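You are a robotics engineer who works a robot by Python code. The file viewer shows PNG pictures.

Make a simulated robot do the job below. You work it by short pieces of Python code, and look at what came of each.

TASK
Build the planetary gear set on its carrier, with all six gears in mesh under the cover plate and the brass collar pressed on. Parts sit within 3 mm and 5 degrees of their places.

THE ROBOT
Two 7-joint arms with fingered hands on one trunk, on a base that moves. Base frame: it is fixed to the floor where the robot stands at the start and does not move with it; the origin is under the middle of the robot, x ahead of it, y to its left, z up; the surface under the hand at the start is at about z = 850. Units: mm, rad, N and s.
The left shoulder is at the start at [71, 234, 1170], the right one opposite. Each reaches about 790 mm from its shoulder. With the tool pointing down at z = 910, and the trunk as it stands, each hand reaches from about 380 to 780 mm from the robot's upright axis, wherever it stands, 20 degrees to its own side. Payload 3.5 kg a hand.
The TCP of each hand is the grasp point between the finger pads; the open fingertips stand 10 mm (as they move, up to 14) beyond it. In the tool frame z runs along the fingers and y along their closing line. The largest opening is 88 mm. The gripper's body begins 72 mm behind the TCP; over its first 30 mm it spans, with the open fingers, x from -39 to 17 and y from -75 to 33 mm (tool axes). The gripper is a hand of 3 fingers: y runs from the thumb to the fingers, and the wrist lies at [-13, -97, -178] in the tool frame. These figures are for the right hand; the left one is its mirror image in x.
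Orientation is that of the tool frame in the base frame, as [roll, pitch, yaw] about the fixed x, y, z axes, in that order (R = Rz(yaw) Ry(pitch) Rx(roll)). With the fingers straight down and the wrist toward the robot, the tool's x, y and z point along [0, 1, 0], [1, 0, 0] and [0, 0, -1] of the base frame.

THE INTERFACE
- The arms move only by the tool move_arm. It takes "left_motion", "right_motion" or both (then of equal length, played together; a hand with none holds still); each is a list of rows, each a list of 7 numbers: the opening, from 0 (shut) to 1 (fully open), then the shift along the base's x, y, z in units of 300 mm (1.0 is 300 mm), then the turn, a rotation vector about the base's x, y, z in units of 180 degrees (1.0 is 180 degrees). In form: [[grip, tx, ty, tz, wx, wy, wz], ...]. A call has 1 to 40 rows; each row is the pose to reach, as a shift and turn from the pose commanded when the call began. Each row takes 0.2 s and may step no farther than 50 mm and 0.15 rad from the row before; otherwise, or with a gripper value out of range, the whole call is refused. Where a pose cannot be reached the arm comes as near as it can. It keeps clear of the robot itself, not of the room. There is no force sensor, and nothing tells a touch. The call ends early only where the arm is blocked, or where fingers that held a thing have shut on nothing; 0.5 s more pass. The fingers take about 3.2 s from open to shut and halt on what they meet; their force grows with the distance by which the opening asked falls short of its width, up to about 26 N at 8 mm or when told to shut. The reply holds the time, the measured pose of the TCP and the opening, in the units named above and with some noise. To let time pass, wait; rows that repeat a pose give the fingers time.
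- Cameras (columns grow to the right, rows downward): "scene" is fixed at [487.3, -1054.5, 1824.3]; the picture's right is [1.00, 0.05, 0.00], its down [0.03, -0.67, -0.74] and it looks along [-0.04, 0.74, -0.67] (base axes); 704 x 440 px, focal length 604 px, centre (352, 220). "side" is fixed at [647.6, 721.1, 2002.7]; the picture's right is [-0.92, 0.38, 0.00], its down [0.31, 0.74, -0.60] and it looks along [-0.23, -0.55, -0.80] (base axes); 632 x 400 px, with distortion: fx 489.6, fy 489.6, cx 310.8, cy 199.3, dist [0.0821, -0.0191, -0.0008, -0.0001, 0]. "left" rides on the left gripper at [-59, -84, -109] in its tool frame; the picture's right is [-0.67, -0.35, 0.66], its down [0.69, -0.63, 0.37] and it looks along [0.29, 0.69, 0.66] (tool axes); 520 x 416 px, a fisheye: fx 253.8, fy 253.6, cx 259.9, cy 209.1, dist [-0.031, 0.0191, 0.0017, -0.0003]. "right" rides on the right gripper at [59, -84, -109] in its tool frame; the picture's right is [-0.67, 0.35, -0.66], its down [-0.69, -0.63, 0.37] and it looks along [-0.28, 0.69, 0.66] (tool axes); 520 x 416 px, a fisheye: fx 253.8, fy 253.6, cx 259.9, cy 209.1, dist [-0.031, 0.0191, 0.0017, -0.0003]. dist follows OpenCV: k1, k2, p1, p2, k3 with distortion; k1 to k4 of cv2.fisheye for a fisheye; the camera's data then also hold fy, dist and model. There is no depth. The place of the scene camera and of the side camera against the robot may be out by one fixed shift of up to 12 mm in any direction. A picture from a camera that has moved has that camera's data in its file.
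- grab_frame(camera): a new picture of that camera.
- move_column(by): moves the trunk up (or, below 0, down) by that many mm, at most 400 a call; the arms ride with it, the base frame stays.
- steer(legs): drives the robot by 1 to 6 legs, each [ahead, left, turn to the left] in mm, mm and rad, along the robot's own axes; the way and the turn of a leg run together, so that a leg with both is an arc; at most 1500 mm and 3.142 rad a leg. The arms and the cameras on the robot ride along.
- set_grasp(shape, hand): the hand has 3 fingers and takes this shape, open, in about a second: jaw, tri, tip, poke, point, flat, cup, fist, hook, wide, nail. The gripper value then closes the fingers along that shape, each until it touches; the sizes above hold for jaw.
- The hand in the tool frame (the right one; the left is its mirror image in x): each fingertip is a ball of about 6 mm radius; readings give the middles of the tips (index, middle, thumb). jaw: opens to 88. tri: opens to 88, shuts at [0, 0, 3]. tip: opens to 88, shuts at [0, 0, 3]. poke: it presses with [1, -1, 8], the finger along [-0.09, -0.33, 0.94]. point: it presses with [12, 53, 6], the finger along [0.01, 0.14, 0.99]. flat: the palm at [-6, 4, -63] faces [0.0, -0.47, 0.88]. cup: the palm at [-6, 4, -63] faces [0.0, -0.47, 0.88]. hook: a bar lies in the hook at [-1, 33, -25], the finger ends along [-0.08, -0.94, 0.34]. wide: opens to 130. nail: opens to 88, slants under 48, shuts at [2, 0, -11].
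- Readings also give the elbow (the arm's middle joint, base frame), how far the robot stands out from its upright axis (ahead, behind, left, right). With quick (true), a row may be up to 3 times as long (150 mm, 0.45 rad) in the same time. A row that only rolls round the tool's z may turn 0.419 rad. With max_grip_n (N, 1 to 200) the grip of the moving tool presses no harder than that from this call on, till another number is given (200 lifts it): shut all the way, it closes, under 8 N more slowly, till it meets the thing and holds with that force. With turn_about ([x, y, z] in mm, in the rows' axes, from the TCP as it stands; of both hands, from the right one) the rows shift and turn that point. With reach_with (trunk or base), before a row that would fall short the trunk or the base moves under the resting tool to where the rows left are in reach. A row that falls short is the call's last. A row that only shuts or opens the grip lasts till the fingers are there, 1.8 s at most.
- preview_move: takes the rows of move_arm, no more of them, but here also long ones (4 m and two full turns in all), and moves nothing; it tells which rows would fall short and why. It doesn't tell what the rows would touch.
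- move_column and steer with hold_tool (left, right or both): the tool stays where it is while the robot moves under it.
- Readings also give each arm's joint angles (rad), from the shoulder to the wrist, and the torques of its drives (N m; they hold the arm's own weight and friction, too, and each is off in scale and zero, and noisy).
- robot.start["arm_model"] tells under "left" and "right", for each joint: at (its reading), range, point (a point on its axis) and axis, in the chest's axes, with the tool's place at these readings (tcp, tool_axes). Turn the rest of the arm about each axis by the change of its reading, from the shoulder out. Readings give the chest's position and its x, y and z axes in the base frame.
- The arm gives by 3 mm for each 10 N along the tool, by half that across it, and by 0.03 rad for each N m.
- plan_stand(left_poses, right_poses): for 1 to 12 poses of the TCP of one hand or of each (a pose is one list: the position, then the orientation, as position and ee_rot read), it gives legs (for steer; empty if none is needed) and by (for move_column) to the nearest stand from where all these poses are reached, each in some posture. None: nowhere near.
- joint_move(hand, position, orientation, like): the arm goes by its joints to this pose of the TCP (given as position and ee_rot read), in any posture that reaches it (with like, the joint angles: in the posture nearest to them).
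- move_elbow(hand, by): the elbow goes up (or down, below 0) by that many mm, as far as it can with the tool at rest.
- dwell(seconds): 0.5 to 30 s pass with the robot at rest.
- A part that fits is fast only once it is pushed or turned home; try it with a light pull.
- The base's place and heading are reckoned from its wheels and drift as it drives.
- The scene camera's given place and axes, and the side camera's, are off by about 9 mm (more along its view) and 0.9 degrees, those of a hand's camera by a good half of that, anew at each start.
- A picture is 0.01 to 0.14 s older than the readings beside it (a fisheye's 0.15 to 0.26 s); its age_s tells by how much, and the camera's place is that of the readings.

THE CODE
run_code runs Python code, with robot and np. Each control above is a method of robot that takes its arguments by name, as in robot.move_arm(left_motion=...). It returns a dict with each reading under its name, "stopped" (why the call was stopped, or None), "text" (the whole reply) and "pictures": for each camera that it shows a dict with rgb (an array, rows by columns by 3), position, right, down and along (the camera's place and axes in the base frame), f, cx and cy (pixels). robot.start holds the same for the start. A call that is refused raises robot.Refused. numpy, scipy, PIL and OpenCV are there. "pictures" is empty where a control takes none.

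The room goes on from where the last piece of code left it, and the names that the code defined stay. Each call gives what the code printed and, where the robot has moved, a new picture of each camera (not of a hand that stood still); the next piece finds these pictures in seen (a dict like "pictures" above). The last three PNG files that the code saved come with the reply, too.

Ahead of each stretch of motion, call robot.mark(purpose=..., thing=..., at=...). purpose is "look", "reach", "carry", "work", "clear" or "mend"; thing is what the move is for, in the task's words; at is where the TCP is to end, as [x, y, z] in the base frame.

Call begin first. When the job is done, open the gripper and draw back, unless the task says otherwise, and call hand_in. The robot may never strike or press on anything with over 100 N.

Request:
begin()

```text
The code runs in /workdir/runs/start0.
t: 0.0
left_position: [534.2, 109.4, 1130.2]
left_ee_rot: [-3.139, 0.001, 1.571]
left_gripper_width: 87.9
left_shape: jaw
left_fingertips: [[-5.0, 48.3, 1.6], [9.1, 49.4, 2.6], [0.0, -50.5, 0.2]]
left_joint angles: [1.595, 0.897, -0.871, 1.819, 1.845, -2.105, 1.866]
left_joint torques: [10.0, 5.42, 5.41, -1.61, -0.23, -0.24, 0.04]
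left_elbow: [337.1, 368.4, 1203.8]
right_position: [374.5, -346.1, 1203.2]
right_ee_rot: [-3.14, 0.0, 1.572]
right_gripper_width: 87.4
right_shape: jaw
right_fingertips: [[5.3, 49.7, 1.9], [-8.7, 50.3, 3.4], [0.2, -49.7, 1.5]]
right_joint angles: [0.773, 2.431, -0.295, 2.147, 2.47, -1.122, 0.785]
right_joint torques: [2.24, 5.71, 4.51, -3.85, -0.02, 0.28, 0.04]
right_elbow: [3.5, -449.7, 1368.5]
trunk travel left (down, up): [-234.0, 220.0]
robot x, y, heading: [-2.2, 1.1, -0.002]
stands out: [600.0, 230.0, 439.0, 525.0]
chest position: [11.9, -1.2, 1158.2]
chest axes: [[0.9913, 0.0001, -0.1313], [0.0, 1.0, 0.0007], [0.1313, -0.0007, 0.9913]]
at 0 s; pictures: scene, right, left, side
```

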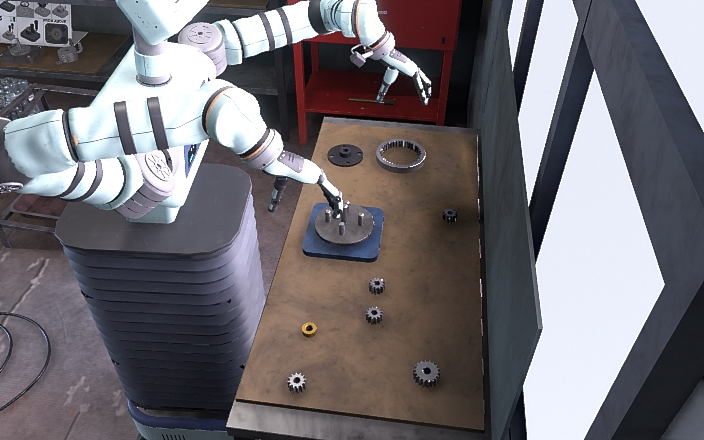

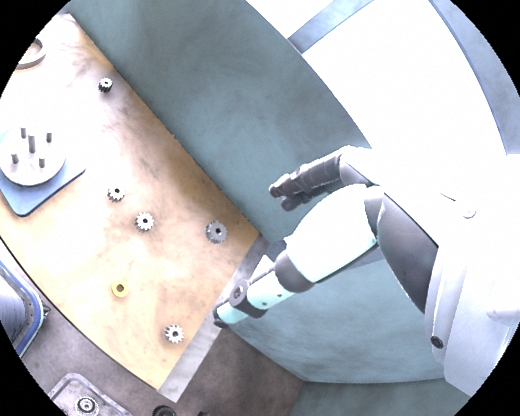

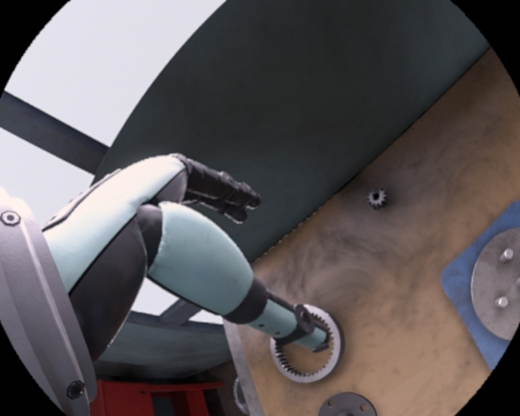

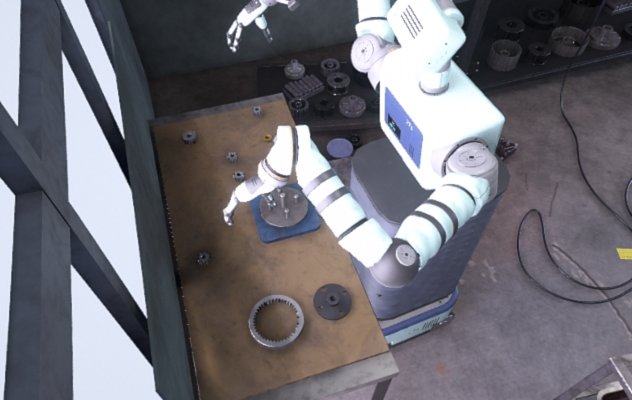

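```python
from PIL import Image
import cv2
P=robot.start['pictures']
for k,p in P.items():
    print(k,{a:(b if a!='rgb' else b.shape) for a,b in p.items()})
print(robot.start.keys())
print(robot.start['arm_model'])
def crop(p,box,s,name):
    im=Image.fromarray(p['rgb'] if isinstance(p,dict) else p).crop(box)
    im=im.resize((im.width*s,im.height*s),Image.BICUBIC); im.save(name)
crop(P['scene'],(270,120,490,280),5,'a.png')
crop(P['scene'],(270,260,490,420),5,'b.png')
crop(P['side'],(160,90,380,370),4,'c.png')
```

```text
scene {'position': array([  487.3, -1054.5,  1824.3]), 'right': array([0.9987, 0.0506, 0.    ]), 'down': array([ 0.0338, -0.6664, -0.7448]), 'along': array([-0.0377,  0.7439, -0.6673]), 'f': 604.4, 'cx': 352.0, 'cy': 220.0, 'age_s': 0.081, 'rgb': (440, 704, 3)}
right {'position': array([ 291.3, -287.5, 1312.7]), 'right': array([ 0.3505, -0.669 ,  0.6554]), 'down': array([-0.6296, -0.6864, -0.364 ]), 'along': array([ 0.6933, -0.2849, -0.6619]), 'f': 253.8, 'cx': 259.9, 'cy': 209.1, 'fy': 253.6, 'dist': array([-0.031 ,  0.0191,  0.0017, -0.0003]), 'model': 'fisheye', 'age_s': 0.217, 'rgb': (416, 520, 3)}
left {'position': array([ 452. ,   50.5, 1242.2]), 'right': array([-0.3499, -0.6692, -0.6555]), 'down': array([-0.6289,  0.6864, -0.3651]), 'along': array([ 0.6943,  0.2845, -0.6611]), 'f': 253.8, 'cx': 259.9, 'cy': 209.1, 'fy': 253.6, 'dist': array([-0.031 ,  0.0191,  0.0017, -0.0003]), 'model': 'fisheye', 'age_s': 0.174, 'rgb': (416, 520, 3)}
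side {'position': array([ 647.6,  721.1, 2002.7]), 'right': array([-0.9246,  0.381 ,  0.    ]), 'down': array([ 0.3059,  0.7424, -0.596 ]), 'along': array([-0.2271, -0.5511, -0.803 ]), 'f': 489.6, 'cx': 310.8, 'cy': 199.3, 'fy': 489.6, 'dist': array([ 0.0821, -0.0191, -0.0008, -0.0001,  0.    ]), 'model': 'radial', 'age_s': 0.123, 'rgb': (400, 632, 3)}
dict_keys(['stopped', 'text', 't', 'left_position', 'left_ee_rot', 'left_gripper_width', 'left_shape', 'left_fingertips', 'left_joint angles', 'left_joint torques', 'left_elbow', 'right_position', 'right_ee_rot', 'right_gripper_width', 'right_shape', 'right_fingertips', 'right_joint angles', 'right_joint torques', 'right_elbow', 'trunk travel left (down, up)', 'robot x, y, heading', 'stands out', 'chest position', 'chest axes', 'pictures', 'arm_model'])
{'left': {'at': [1.5961, 0.89762, -0.87074, 1.81828, 1.84569, -2.10487, 1.86628], 'range': [[-1.15192, 2.96706], [-0.40143, 2.56563], [-2.56563, 2.56563], [0.03491, 2.51327], [-2.86234, 2.86234], [-2.86234, 2.86234], [-3.00197, 3.00197]], 'point': [[37.1, 173.8, 0.8], [56.9, 235.2, 20.3], [131.5, 283.2, 37.3], [317.6, 372.2, 89.6], [361.7, 298.8, 132.8], [400.2, 123.3, 206.9], [438.9, 123.2, 167.8]], 'axis': [[0.0006, -0.9555, -0.2949], [-0.0276, -0.2948, 0.9552], [-0.826, -0.5315, -0.1879], [0.3839, -0.2862, -0.8779], [-0.198, 0.9031, -0.381], [-0.9409, 0.2522, -0.226], [-0.7024, 0.0006, 0.7118]], 'slides': [False, False, False, False, False, False, False], 'tcp': [519.8, 110.4, 43.5], 'tool_axes': [[0.0002, 1.0, -0.0006], [0.9912, -0.0002, 0.1325], [0.1325, -0.0006, -0.9912]]}, 'right': {'at': [0.77248, 2.43107, -0.29444, 2.1471, 2.47051, -1.12225, 0.7854], 'range': [[-1.15192, 2.96706], [-0.40143, 2.56563], [-2.56563, 2.56563], [0.03491, 2.51327], [-2.86234, 2.86234], [-2.86234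, 2.86234], [-3.00197, 3.00197]], 'point': [[37.0, -172.2, 1.0], [50.9, -237.9, 6.5], [17.3, -300.9, 61.9], [-36.5, -447.7, 206.2], [52.1, -430.0, 238.3], [231.0, -356.5, 257.7], [269.6, -356.5, 218.6]], 'axis': [[-0.0008, -0.9551, 0.2962], [-0.7145, -0.2066, -0.6684], [-0.3725, -0.6963, 0.6135], [-0.3594, 0.7177, 0.5964], [0.9204, 0.378, 0.0998], [0.7869, -0.6125, 0.0743], [0.7024, -0.0005, -0.7118]], 'slides': [False, False, False, False, False, False, False], 'tcp': [350.6, -343.9, 94.3], 'tool_axes': [[0.0003, 1.0, -0.0004], [0.9912, -0.0002, 0.1326], [0.1326, -0.0005, -0.9912]]}}
at 0 s; pictures: a.png, b.png, c.png
```

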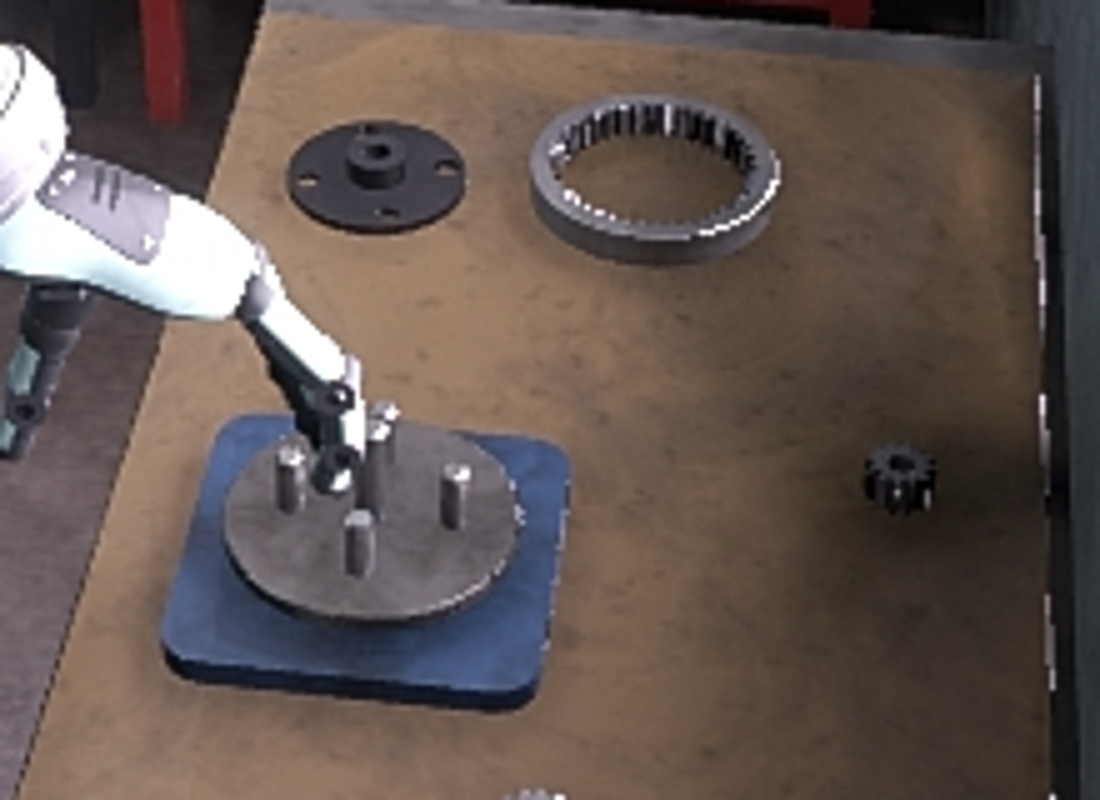

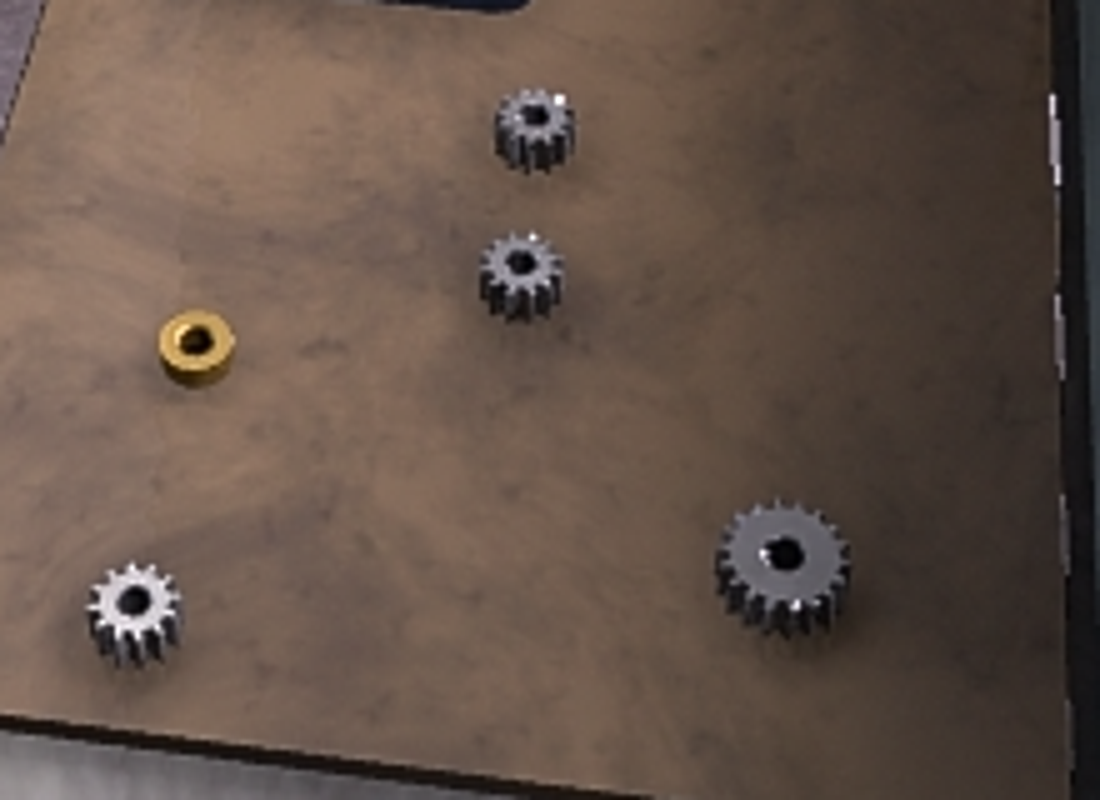

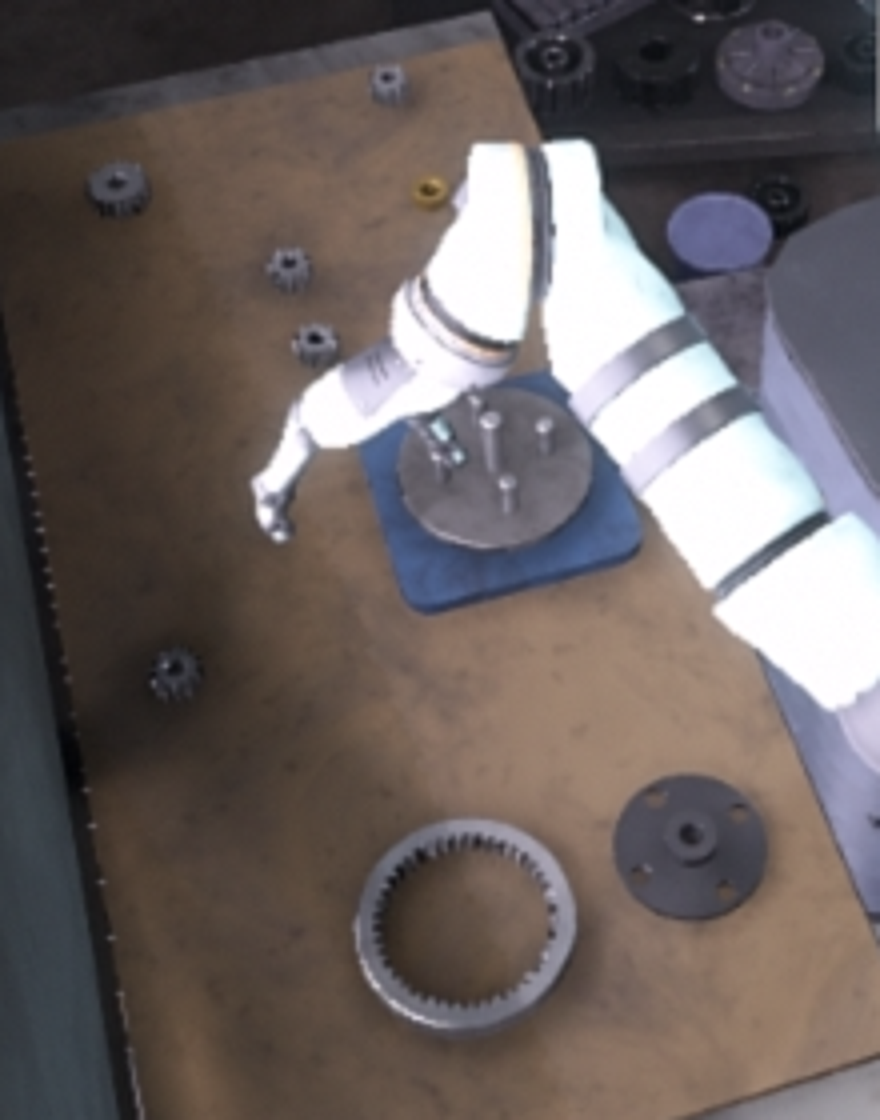

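```python
import time
t0=time.time()
r=robot.grab_frame(camera='right')
print(r.keys(), r['text'])
print(time.time()-t0)
def avg(cam,n=8):
    ps=[robot.grab_frame(camera=cam)['pictures'][cam] for i in range(n)]
    p=dict(ps[-1]); p['f32']=np.mean([q['rgb'].astype(np.float32) for q in ps],0)
    p['rgb']=np.clip(p['f32']+.5,0,255).astype(np.uint8)
    for k in ['position','right','down','along']:
        a=np.array([q[k] for q in ps]); p[k]=a.mean(0); p[k+'_sd']=a.std(0)
    return p
A0={c:avg(c) for c in ['scene','side','left','right']}
print(time.time()-t0)
for c,p in A0.items(): print(c,p['position'],p['position_sd'],p['along_sd'])
crop(A0['right'],(0,60,130,230),6,'a.png')
crop(A0['right'],(90,170,250,360),6,'b.png')
crop(A0['left'],(260,170,520,416),4,'c.png')
```

```text
dict_keys(['stopped', 'text', 'taken', 'pictures']) taken
0.5302786827087402
9.0015709400177
scene [  487.3 -1054.5  1824.3] [5.68434189e-14 0.00000000e+00 2.27373675e-13] [6.9388939e-18 0.0000000e+00 0.0000000e+00]
side [ 647.6  721.1 2002.7] [0.00000000e+00 1.13686838e-13 2.27373675e-13] [2.77555756e-17 0.00000000e+00 0.00000000e+00]
left [ 452.    50.5 1242.2] [0. 0. 0.] [0.00000000e+00 0.00000000e+00 1.11022302e-16]
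right [ 291.3 -287.5 1312.7] [0. 0. 0.] [1.11022302e-16 0.00000000e+00 0.00000000e+00]
at 0 s; pictures: a.png, b.png, c.png
```

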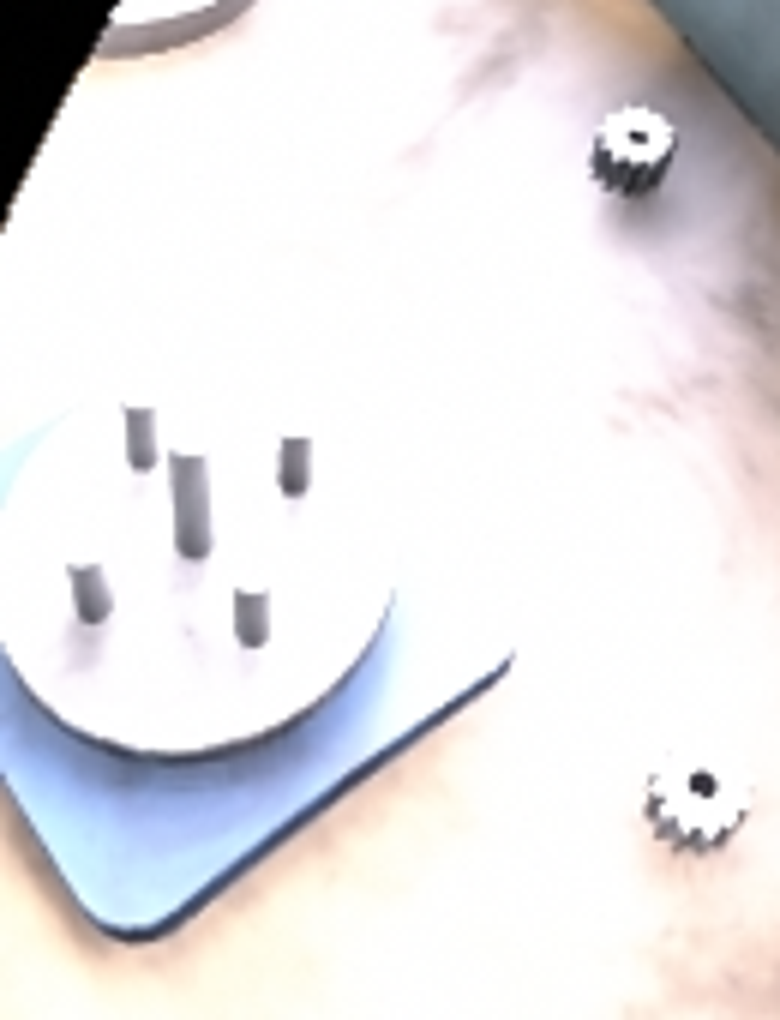

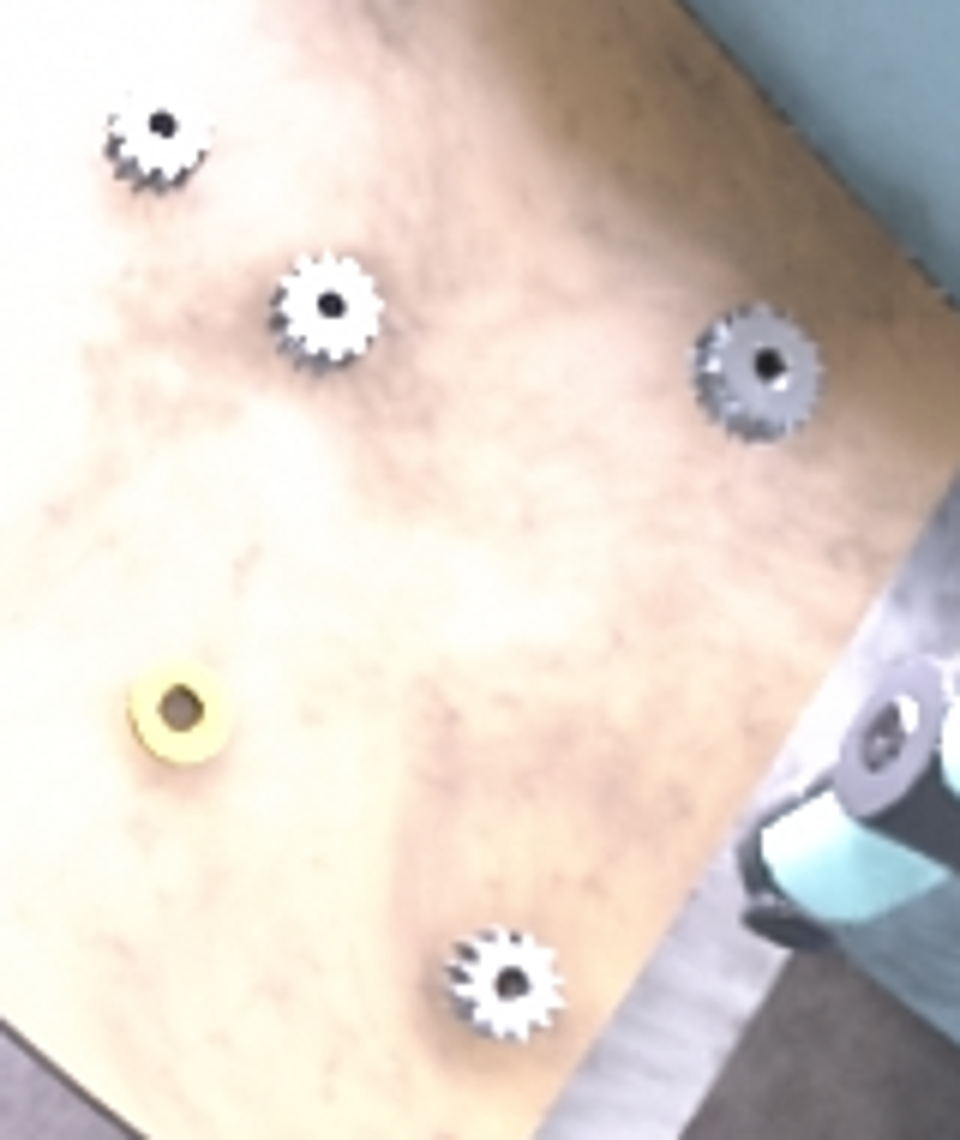

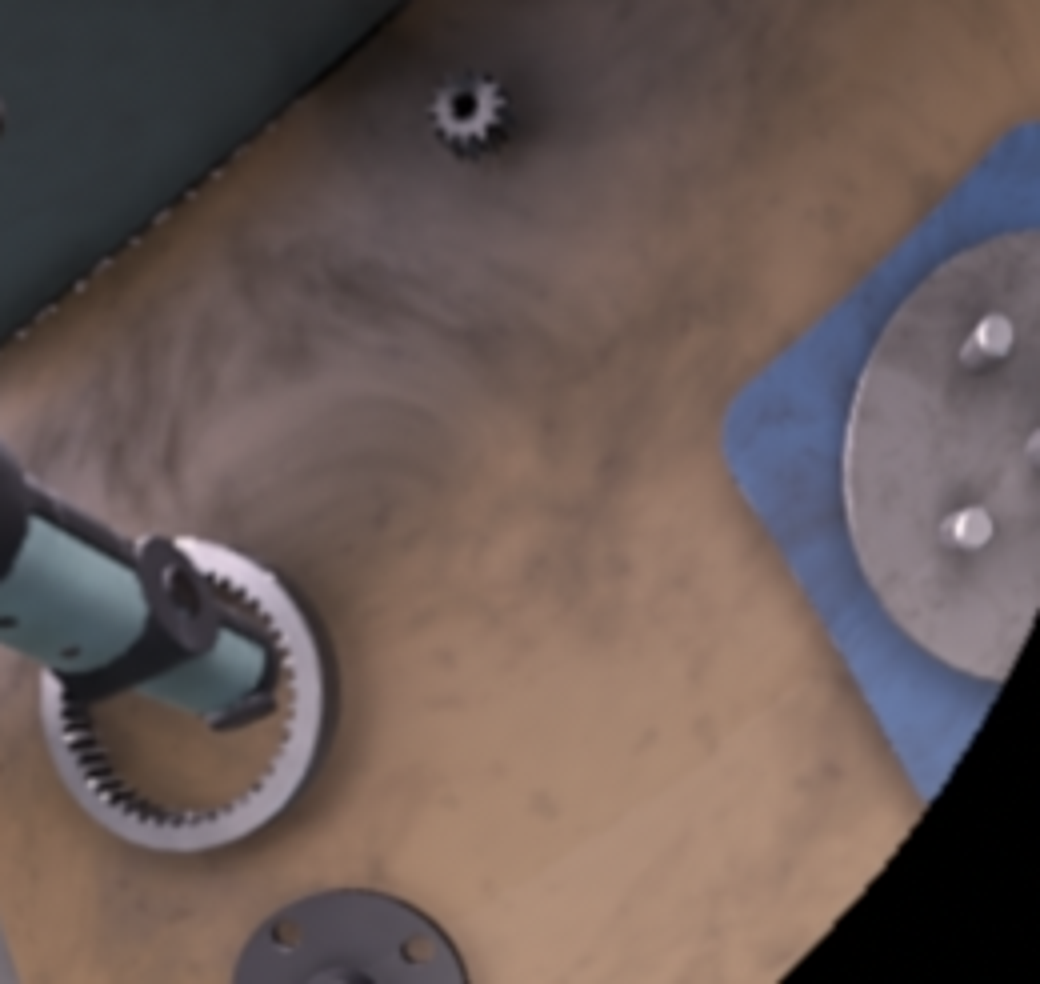

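```python
from scipy.spatial.transform import Rotation as Rot
from scipy.optimize import least_squares
def Rc(p):
    M=np.array([p['right'],p['down'],p['along']]).T
    u,s,vt=np.linalg.svd(M); return u@vt
def projc(p,Xc):
    Xc=np.asarray(Xc,float); x,y,z=Xc[...,0],Xc[...,1],Xc[...,2]
    fx=p['f']; fy=p.get('fy',fx); m=p.get('model')
    if m=='fisheye':
        r=np.hypot(x,y)+1e-12; th=np.arctan2(r,z); k=p['dist']
        td=th*(1+k[0]*th**2+k[1]*th**4+k[2]*th**6+k[3]*th**8)
        a,b=x/r*td,y/r*td
    else:
        a,b=x/z,y/z
        if m=='radial':
            k1,k2,p1,p2,k3=p['dist']; r2=a*a+b*b; f=1+k1*r2+k2*r2**2+k3*r2**3
            a,b=a*f+2*p1*a*b+p2*(r2+2*a*a), b*f+p1*(r2+2*b*b)+2*p2*a*b
    return np.stack([fx*a+p['cx'],fy*b+p['cy']],-1)
def proj(p,X):
    return projc(p,(np.asarray(X,float)-p['position'])@Rc(p))
def rayc(p,uv):
    fx=p['f']; fy=p.get('fy',fx); m=p.get('model')
    a=(uv[0]-p['cx'])/fx; b=(uv[1]-p['cy'])/fy
    if m=='fisheye':
        td=np.hypot(a,b); th=td; k=p['dist']
        for i in range(30): th=td/(1+k[0]*th**2+k[1]*th**4+k[2]*th**6+k[3]*th**8)
        d=np.array([a/td*np.sin(th),b/td*np.sin(th),np.cos(th)])
    else:
        if m=='radial':
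            K=np.array([[fx,0,p['cx']],[0,fy,p['cy']],[0,0,1]])
            a,b=cv2.undistortPoints(np.array([[uv]],float),K,np.array(p['dist']))[0,0]
        d=np.array([a,b,1]); d/=np.linalg.norm(d)
    return d
def ray(p,uv): return Rc(p)@rayc(p,uv)
def onz(p,uv,z):
    d=ray(p,uv); return p['position']+d*(z-p['position'][2])/d[2]
def tri(obs):
    A=np.zeros((3,3));b=np.zeros(3)
    for p,uv in obs:
        d=ray(p,uv); M=np.eye(3)-np.outer(d,d); A+=M; b+=M@p['position']
    X=np.linalg.solve(A,b)
    return X,[np.round(proj(p,X)-uv,1) for p,uv in obs]
np.set_printoptions(precision=2,suppress=True,linewidth=160)
def c2(box,s,x,y): return np.array([box[0]+(x+.5)/s-.5,box[1]+(y+.5)/s-.5])
sa=lambda x,y:c2((270,120),5,x,y); sb=lambda x,y:c2((270,260),5,x,y); sd=lambda x,y:c2((160,90),4,x,y)
ra=lambda x,y:c2((0,60),6,x,y); rb=lambda x,y:c2((90,170),6,x,y); la=lambda x,y:c2((260,170),4,x,y)
O0={'p1':dict(scene=sb(535,114),side=sd(314,338),right=rb(162,123)),
'p2':dict(scene=sb(521,262),side=sd(288,262),right=rb(331,304)),
'p3':dict(scene=sb(134,600),side=sd(387,77),right=rb(511,983)),
'p4':dict(scene=sa(901,464),side=sd(173,667),right=ra(637,136),left=la(464,105)),
'sun':dict(scene=sb(783,553),side=sd(116,181),right=rb(770,367)),
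'col':dict(scene=sb(196,339),side=sd(429,189),right=rb(181,708)),
'cov':dict(scene=sa(376,151),side=sd(690,835)),
'pinF':dict(scene=sa(457,471),side=sd(440,458),left=la(994,333)),
'pinL':dict(scene=sa(385,411),side=sd(507,484),left=la(973,526)),
'pinB':dict(scene=sa(290,454),side=sd(545,426)),
'shaft':dict(scene=sa(376,431),side=sd(490,420)),
}
for k,o in O0.items():
    print(k,*tri([(A0[c],uv) for c,uv in o.items()]))
    print('    fixed only',*tri([(A0[c],uv) for c,uv in o.items() if c in('scene','side')]))
```

```text
p1 [ 496.59 -206.82  893.91] [array([ 0.6, -0.4]), array([-0.4, -0.2]), array([-1. ,  0.9])]
    fixed only [ 495.44 -206.74  892.59] [array([0., 0.]), array([ 0., -0.])]
p2 [ 492.95 -284.18  894.2 ] [array([ 0.8, -1. ]), array([-0.5,  0. ]), array([-0.7,  1.8])]
    fixed only [ 491.35 -285.37  892.36] [array([-0., -0.]), array([-0.,  0.])]
p3 [ 360.98 -444.82  893.9 ] [array([ 2.2, -1.4]), array([-0.7,  0.5]), array([-0.5,  3.8])]
    fixed only [ 357.53 -447.24  892.72] [array([0.2, 0. ]), array([ 0.1, -0. ])]
p4 [660.39  20.99 890.45] [array([-0.8,  1.1]), array([ 0.5, -0.4]), array([-0.3,  0.1]), array([-2.7, -1.4])]
    fixed only [662.08  22.76 892.29] [array([-0.1, -0. ]), array([-0.1,  0. ])]
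sun [ 590.89 -412.27  893.61] [array([ 0.9, -1.9]), array([-0.2,  0.6]), array([0.5, 2.2])]
    fixed only [ 589.47 -415.65  892.61] [array([0.1, 0. ]), array([ 0.1, -0. ])]
col [ 368.92 -323.17  886.52] [array([ 1.4, -0.8]), array([-0.9, -0. ]), array([-1.6,  2.7])]
    fixed only [ 366.03 -323.79  884.7 ] [array([-0.1, -0. ]), array([-0.,  0.])]
cov [401.29 259.33 894.62] [array([-0.1, -0. ]), array([-0.1,  0.1])]
    fixed only [401.29 259.33 894.62] [array([-0.1, -0. ]), array([-0.1,  0.1])]
pinF [452.98 -43.13 934.85] [array([-1.4,  0.5]), array([-0. , -1.3]), array([-4.4, -0.1])]
    fixed only [455.11 -39.81 933.77] [array([-0.4, -0.1]), array([-0.3,  0.1])]
pinL [419.04  -4.1  935.92] [array([-1.2,  0.4]), array([ 0.1, -1. ]), array([-3.9, -0.7])]
    fixed only [420.97  -1.57 935.13] [array([-0.3, -0.1]), array([-0.2,  0.1])]
pinB [380.33 -35.7  936.96] [array([-0.3, -0.1]), array([-0.2,  0.1])]
    fixed only [380.33 -35.7  936.96] [array([-0.3, -0.1]), array([-0.2,  0.1])]
shaft [418.43 -40.51 956.5 ] [array([-0.7, -0.1]), array([-0.6,  0.2])]
    fixed only [418.43 -40.51 956.5 ] [array([-0.7, -0.1]), array([-0.6,  0.2])]
at 0 s; pictures: none, as the robot has not moved
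```

```python
from PIL import ImageDraw
def ortho(p,c,z,half,res=0.15,grid=None,key='rgb'):
    n=int(2*half/res)
    g=(np.arange(n)-(n-1)/2)*res
    X=np.zeros((n,n,3)); X[...,0]=c[0]+g[None,:]; X[...,1]=c[1]-g[:,None]; X[...,2]=z   # right=+x, up=+y
    uv=proj(p,X).astype(np.float32)
    im=cv2.remap(p[key],uv[...,0],uv[...,1],cv2.INTER_CUBIC)
    if grid:
        im=im.copy()
        for v in np.arange(np.ceil((c[0]-half)/grid)*grid,c[0]+half,grid):
            u=int(round((v-c[0])/res+(n-1)/2)); cv2.line(im,(u,0),(u,10),(255,0,0),1); cv2.putText(im,str(int(v)),(u-12,22),0,0.35,(255,0,0))
            for w in np.arange(np.ceil((c[1]-half)/grid)*grid,c[1]+half,grid):
                t=int(round(-(w-c[1])/res+(n-1)/2)); cv2.circle(im,(u,t),1,(0,255,0),-1)
        for w in np.arange(np.ceil((c[1]-half)/grid)*grid,c[1]+half,grid):
            t=int(round(-(w-c[1])/res+(n-1)/2)); cv2.line(im,(0,t),(10,t),(255,0,0),1); cv2.putText(im,str(int(w)),(12,t+4),0,0.35,(255,0,0))
    return im
def save(ims,name,cols=None):
    cols=cols or len(ims); h=max(i.shape[0] for i in ims); w=max(i.shape[1] for i in ims)
    rows=(len(ims)+cols-1)//cols; out=np.zeros((rows*h,cols*w,3),np.uint8)
    for k,i in enumerate(ims): out[k//cols*h:k//cols*h+i.shape[0],k%cols*w:k%cols*w+i.shape[1]]=i
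    Image.fromarray(out).save(name)
S,D=A0['scene'],A0['side']
save([ortho(S,c,892.5,35,0.16,10) for c in [(495.4,-206.7),(491.3,-285.4),(357.5,-447.2),(589.5,-415.6),(662,22.8)]]+[ortho(S,(366,-323.8),884.7,35,0.16,10)],'a.png',3)
save([ortho(p,(545,250),892.5,80,0.25,10) for p in (S,D)]+[ortho(p,(401,259),878,80,0.25,10) for p in (S,D)],'b.png',2)
save([ortho(p,(418,-40),905,100,0.3,10) for p in (S,D)],'c.png',2)
```

```text
at 0 s; pictures: a.png, b.png, c.png
```

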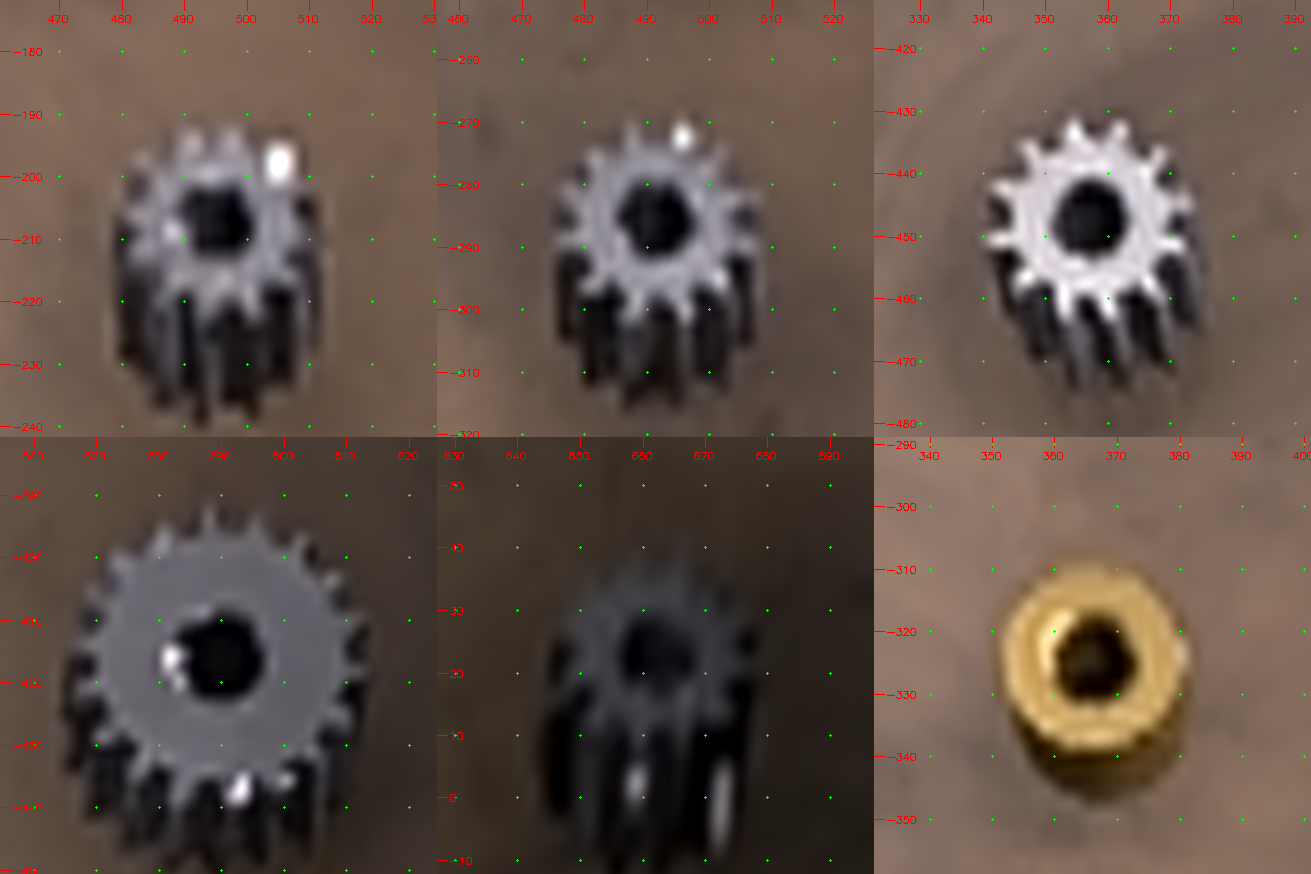

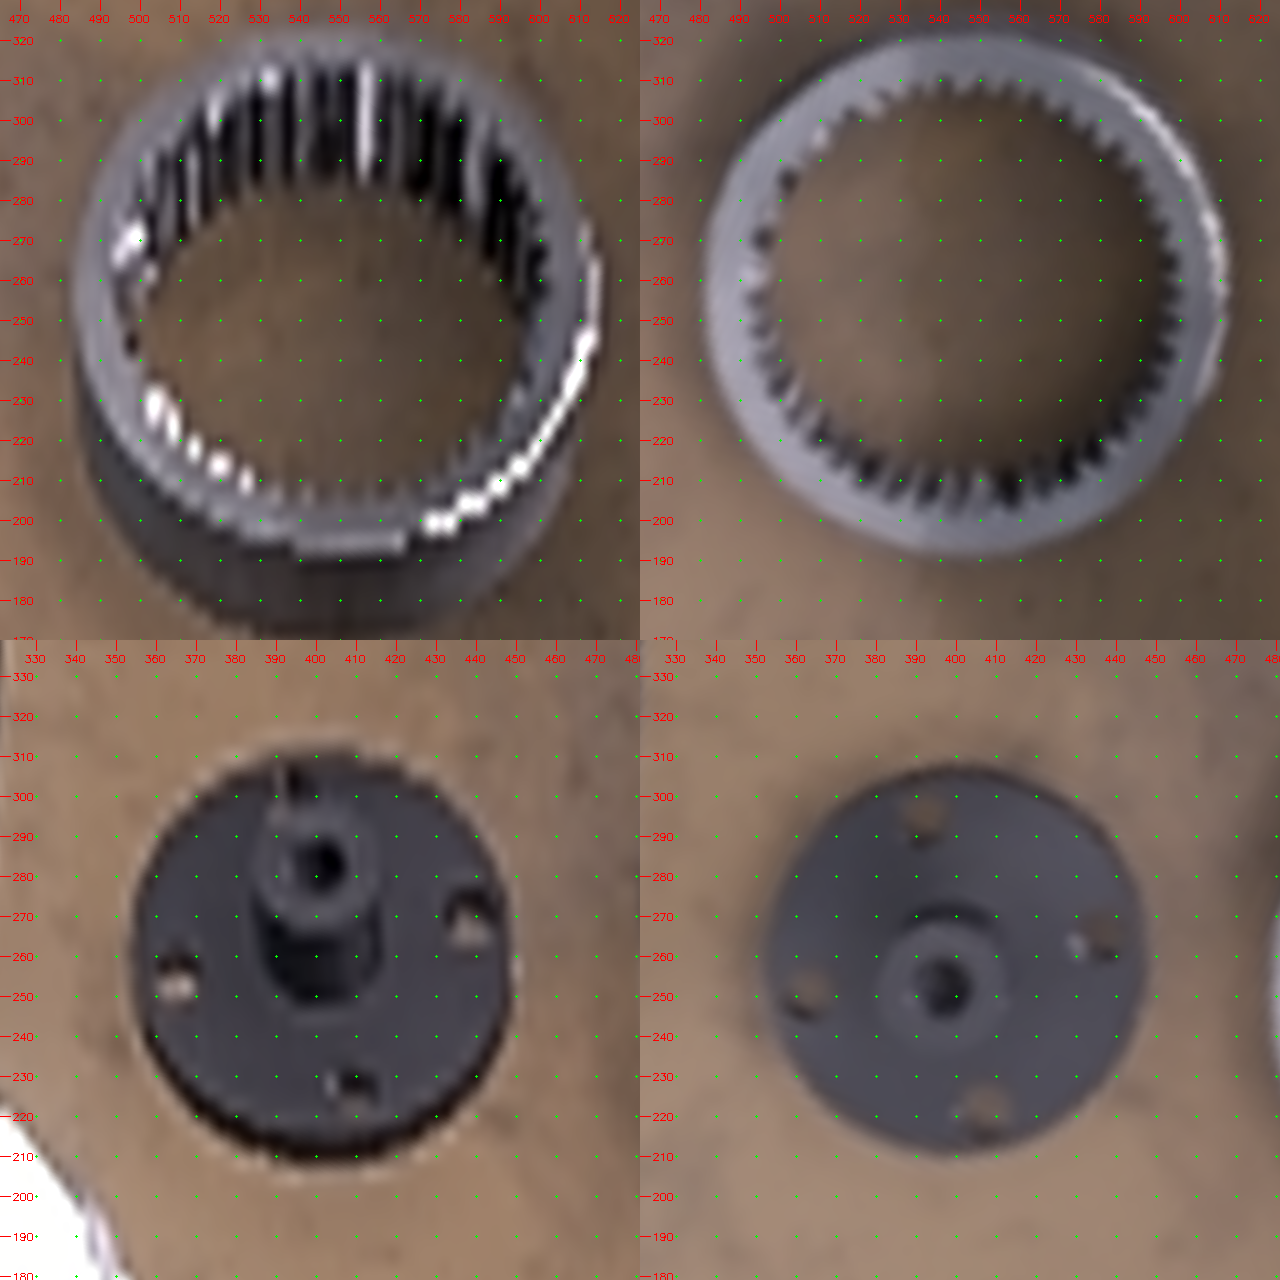

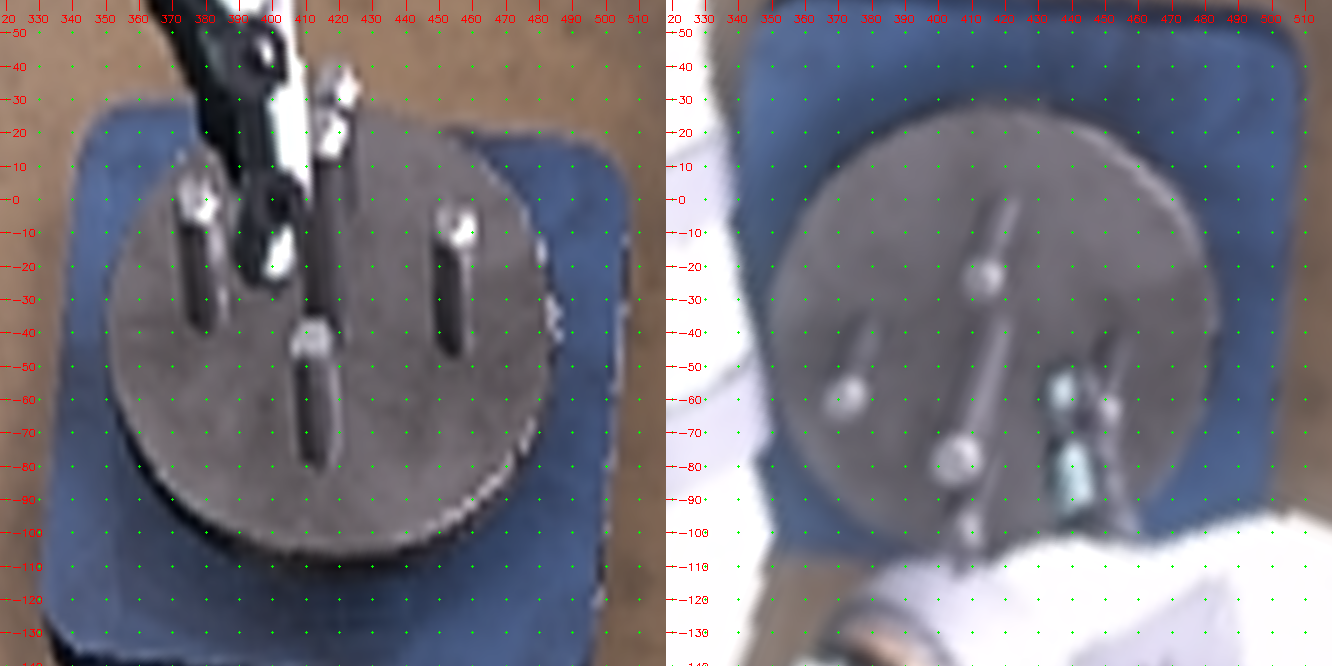

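```python
def Rt(rpy): return Rot.from_euler('xyz',rpy).as_matrix()
st=robot.start
def tips(r,h): return np.array(r[h+'_position'])+np.array(r[h+'_fingertips'])@Rt(r[h+'_ee_rot']).T
def zoom(p,c,half,s,pts=(),curves=(),gain=1.0,gamma=1.0,ticks=True):
    x0=int(round(c[0]))-half; y0=int(round(c[1]))-half
    M=np.array([[s,0,-(x0-.5)*s-.5],[0,s,-(y0-.5)*s-.5]],float)
    im=cv2.warpAffine(p['rgb'],M,(2*half*s,2*half*s),flags=cv2.INTER_CUBIC)
    im=np.clip(255*(im/255.*gain)**gamma,0,255).astype(np.uint8)
    T=lambda uv:(np.asarray(uv)-[x0-.5,y0-.5])*s-.5
    for q in pts:
        u=T(q); cv2.drawMarker(im,(int(round(u[0])),int(round(u[1]))),(255,0,0),cv2.MARKER_CROSS,9,1)
    for cu in curves:
        cv2.polylines(im,[np.round(T(cu)*16).astype(np.int32)],False,(0,255,0),1,cv2.LINE_AA,4)
    if ticks:
        stp=10 if s>=4 else 20
        for v in range((x0//stp+1)*stp,x0+2*half,stp):
            u=int(round(T([v,0])[0])); cv2.line(im,(u,0),(u,8),(255,0,0),1); cv2.putText(im,str(v),(u-10,20),0,0.35,(255,0,0))
        for v in range((y0//stp+1)*stp,y0+2*half,stp):
            u=int(round(T([0,v])[1])); cv2.line(im,(0,u),(8,u),(255,0,0),1); cv2.putText(im,str(v),(10,u+4),0,0.35,(255,0,0))
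    return im
def ball(p,X,r=6):
    d=X-p['position']; d=d/np.linalg.norm(d); a=np.cross(d,[0.1,0.2,1]); a/=np.linalg.norm(a); b=np.cross(d,a)
    t=np.linspace(0,2*np.pi,40)[:,None]; return proj(p,X+r*(a*np.cos(t)+b*np.sin(t)))
def tipview(p,r,h,half,s,**k):
    T=tips(r,h); uv=proj(p,T); return zoom(p,(uv[0]+uv[2])/2,half,s,uv,[ball(p,x) for x in T],**k)
save([tipview(P['right'],st,'right',90,4),tipview(A0['left'],st,'left',90,4,gamma=.7)],'a.png')
save([tipview(A0[c],st,h,50,6) for c in('scene','side') for h in('left','right')],'b.png',2)
for i in range(3):
    print([robot.grab_frame(camera=c)['pictures'][c]['rgb'].mean().round(1) for c in('right','left')],P['right']['rgb'].mean(),P['left']['rgb'].mean())
```

```text
[np.float64(180.5), np.float64(92.2)] 185.14669933431952 101.53833980522683
[np.float64(184.9), np.float64(96.6)] 185.14669933431952 101.53833980522683
[np.float64(189.4), np.float64(89.6)] 185.14669933431952 101.53833980522683
at 0 s; pictures: a.png, b.png
```

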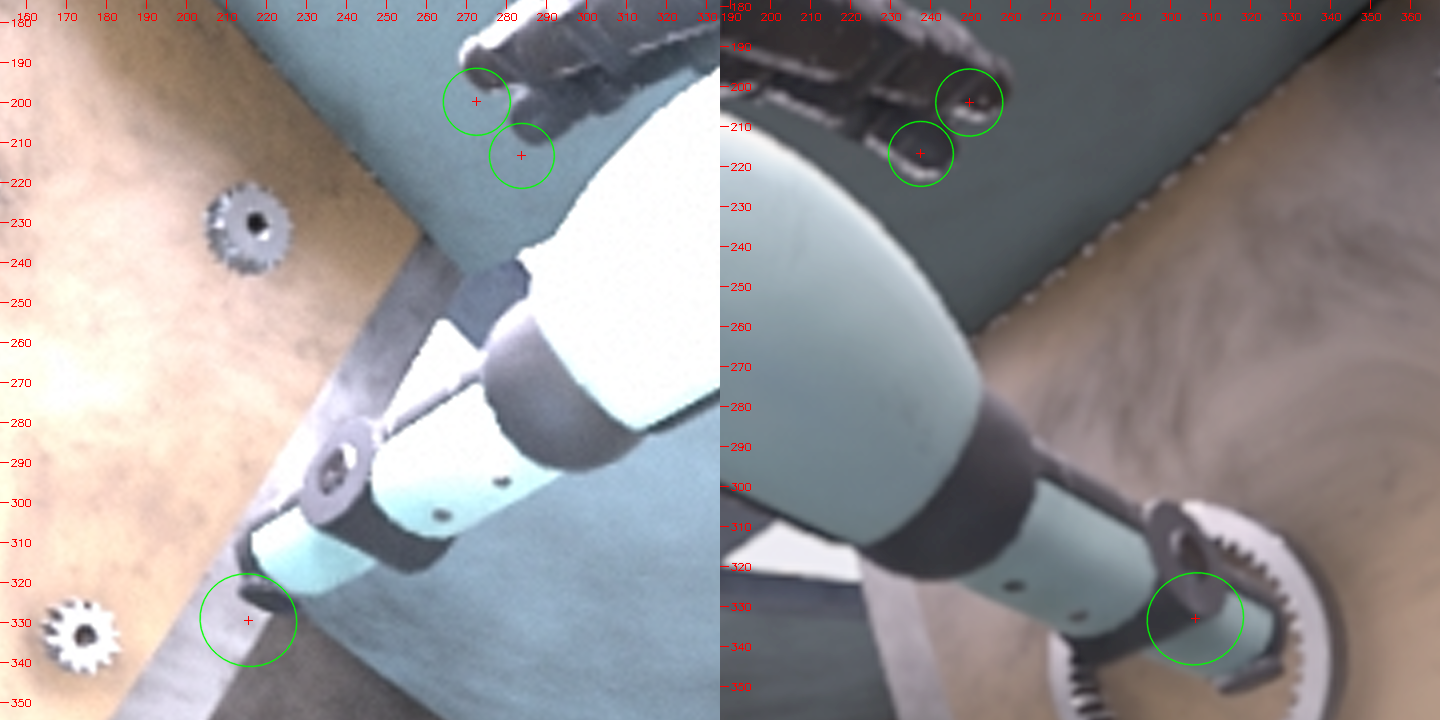

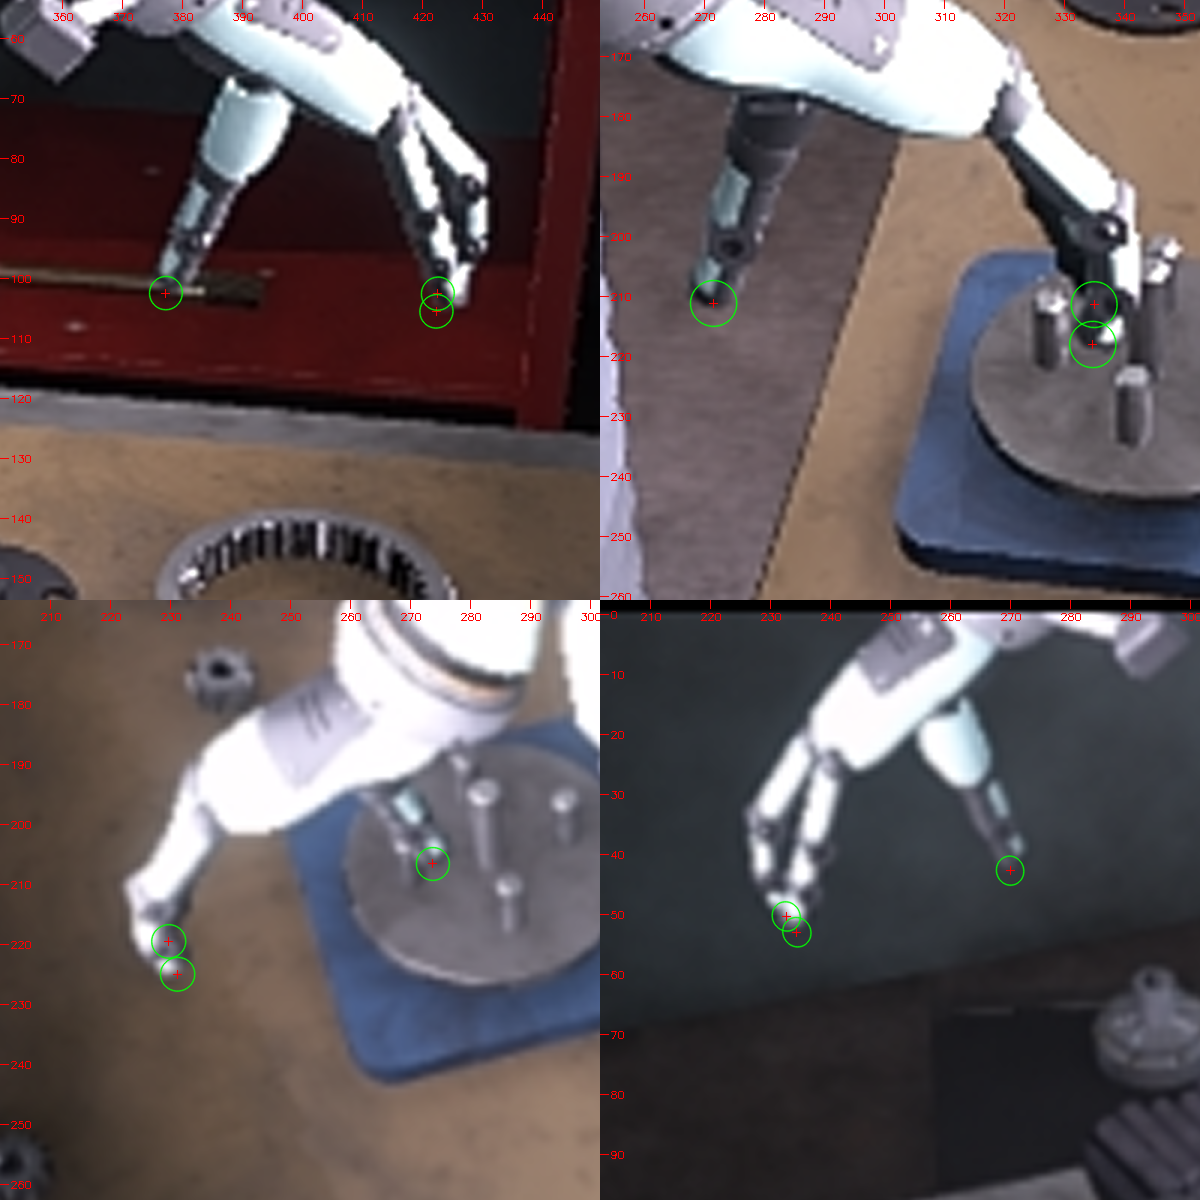

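```python
R0=Rt([np.pi,0,np.pi/2])
def Rz(deg): return Rot.from_euler('z',deg,degrees=True).as_matrix()
def Ry(psi): return Rz(psi)@R0
cmd={h:dict(p=np.array(st[h+'_position'],float),R=R0.copy(),g=1.0) for h in('left','right')}
def row(h,p,R,g):
    c=cmd[h]; return [float(g)]+list(map(float,(np.array(p)-c['p'])/300))+list(map(float,Rot.from_matrix(R@c['R'].T).as_rotvec()/np.pi))
r=robot.preview_move(right_motion=[row('right',(590,-414,950),Ry(0),1),row('right',(590,-414,880),Ry(0),1),row('right',(418,-40,980),Ry(45),1),row('right',(418,-40,910),Ry(45),1)])
print(r)
r=robot.preview_move(right_motion=[row('right',(380,-40,980),Ry(-40),1),row('right',(380,-40,910),Ry(-40),1)])
print(r)
```

```text
{'stopped': None, 'text': 'every row is in reach\nright fingertips at the last pose, as now bent (base frame): [[448.0, -1.0, 909.0], [458.0, -10.0, 908.0], [381.0, -74.0, 910.0]]', 'every row is in reach': '', 'right fingertips at the last pose, as now bent (base frame)': [[448.0, -1.0, 909.0], [458.0, -10.0, 908.0], [381.0, -74.0, 910.0]], 'pictures': {}}
{'stopped': None, 'text': "right hand would fall short: row 2 (row 2: the arm would meet the robot's body; short by 36.0 mm and 0.0 rad; the last pose is in reach with the trunk moved by -50.0 mm; with reach_with the robot looks for a place from which the rows are in reach)\nright fingertips at the last pose, as now bent (base frame): [[419.0, -66.0, 909.0], [411.0, -78.0, 908.0], [340.0, -7.0, 910.0]]", 'right hand would fall short': "row 2 (row 2: the arm would meet the robot's body; short by 36.0 mm and 0.0 rad; the last pose is in reach with the trunk moved by -50.0 mm; with reach_with the robot looks for a place from which the rows are in reach)", 'right fingertips at the last pose, as now bent (base frame)': [[419.0, -66.0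, 909.0], [411.0, -78.0, 908.0], [340.0, -7.0, 910.0]], 'pictures': {}}
at 0 s; pictures: scene, side
```

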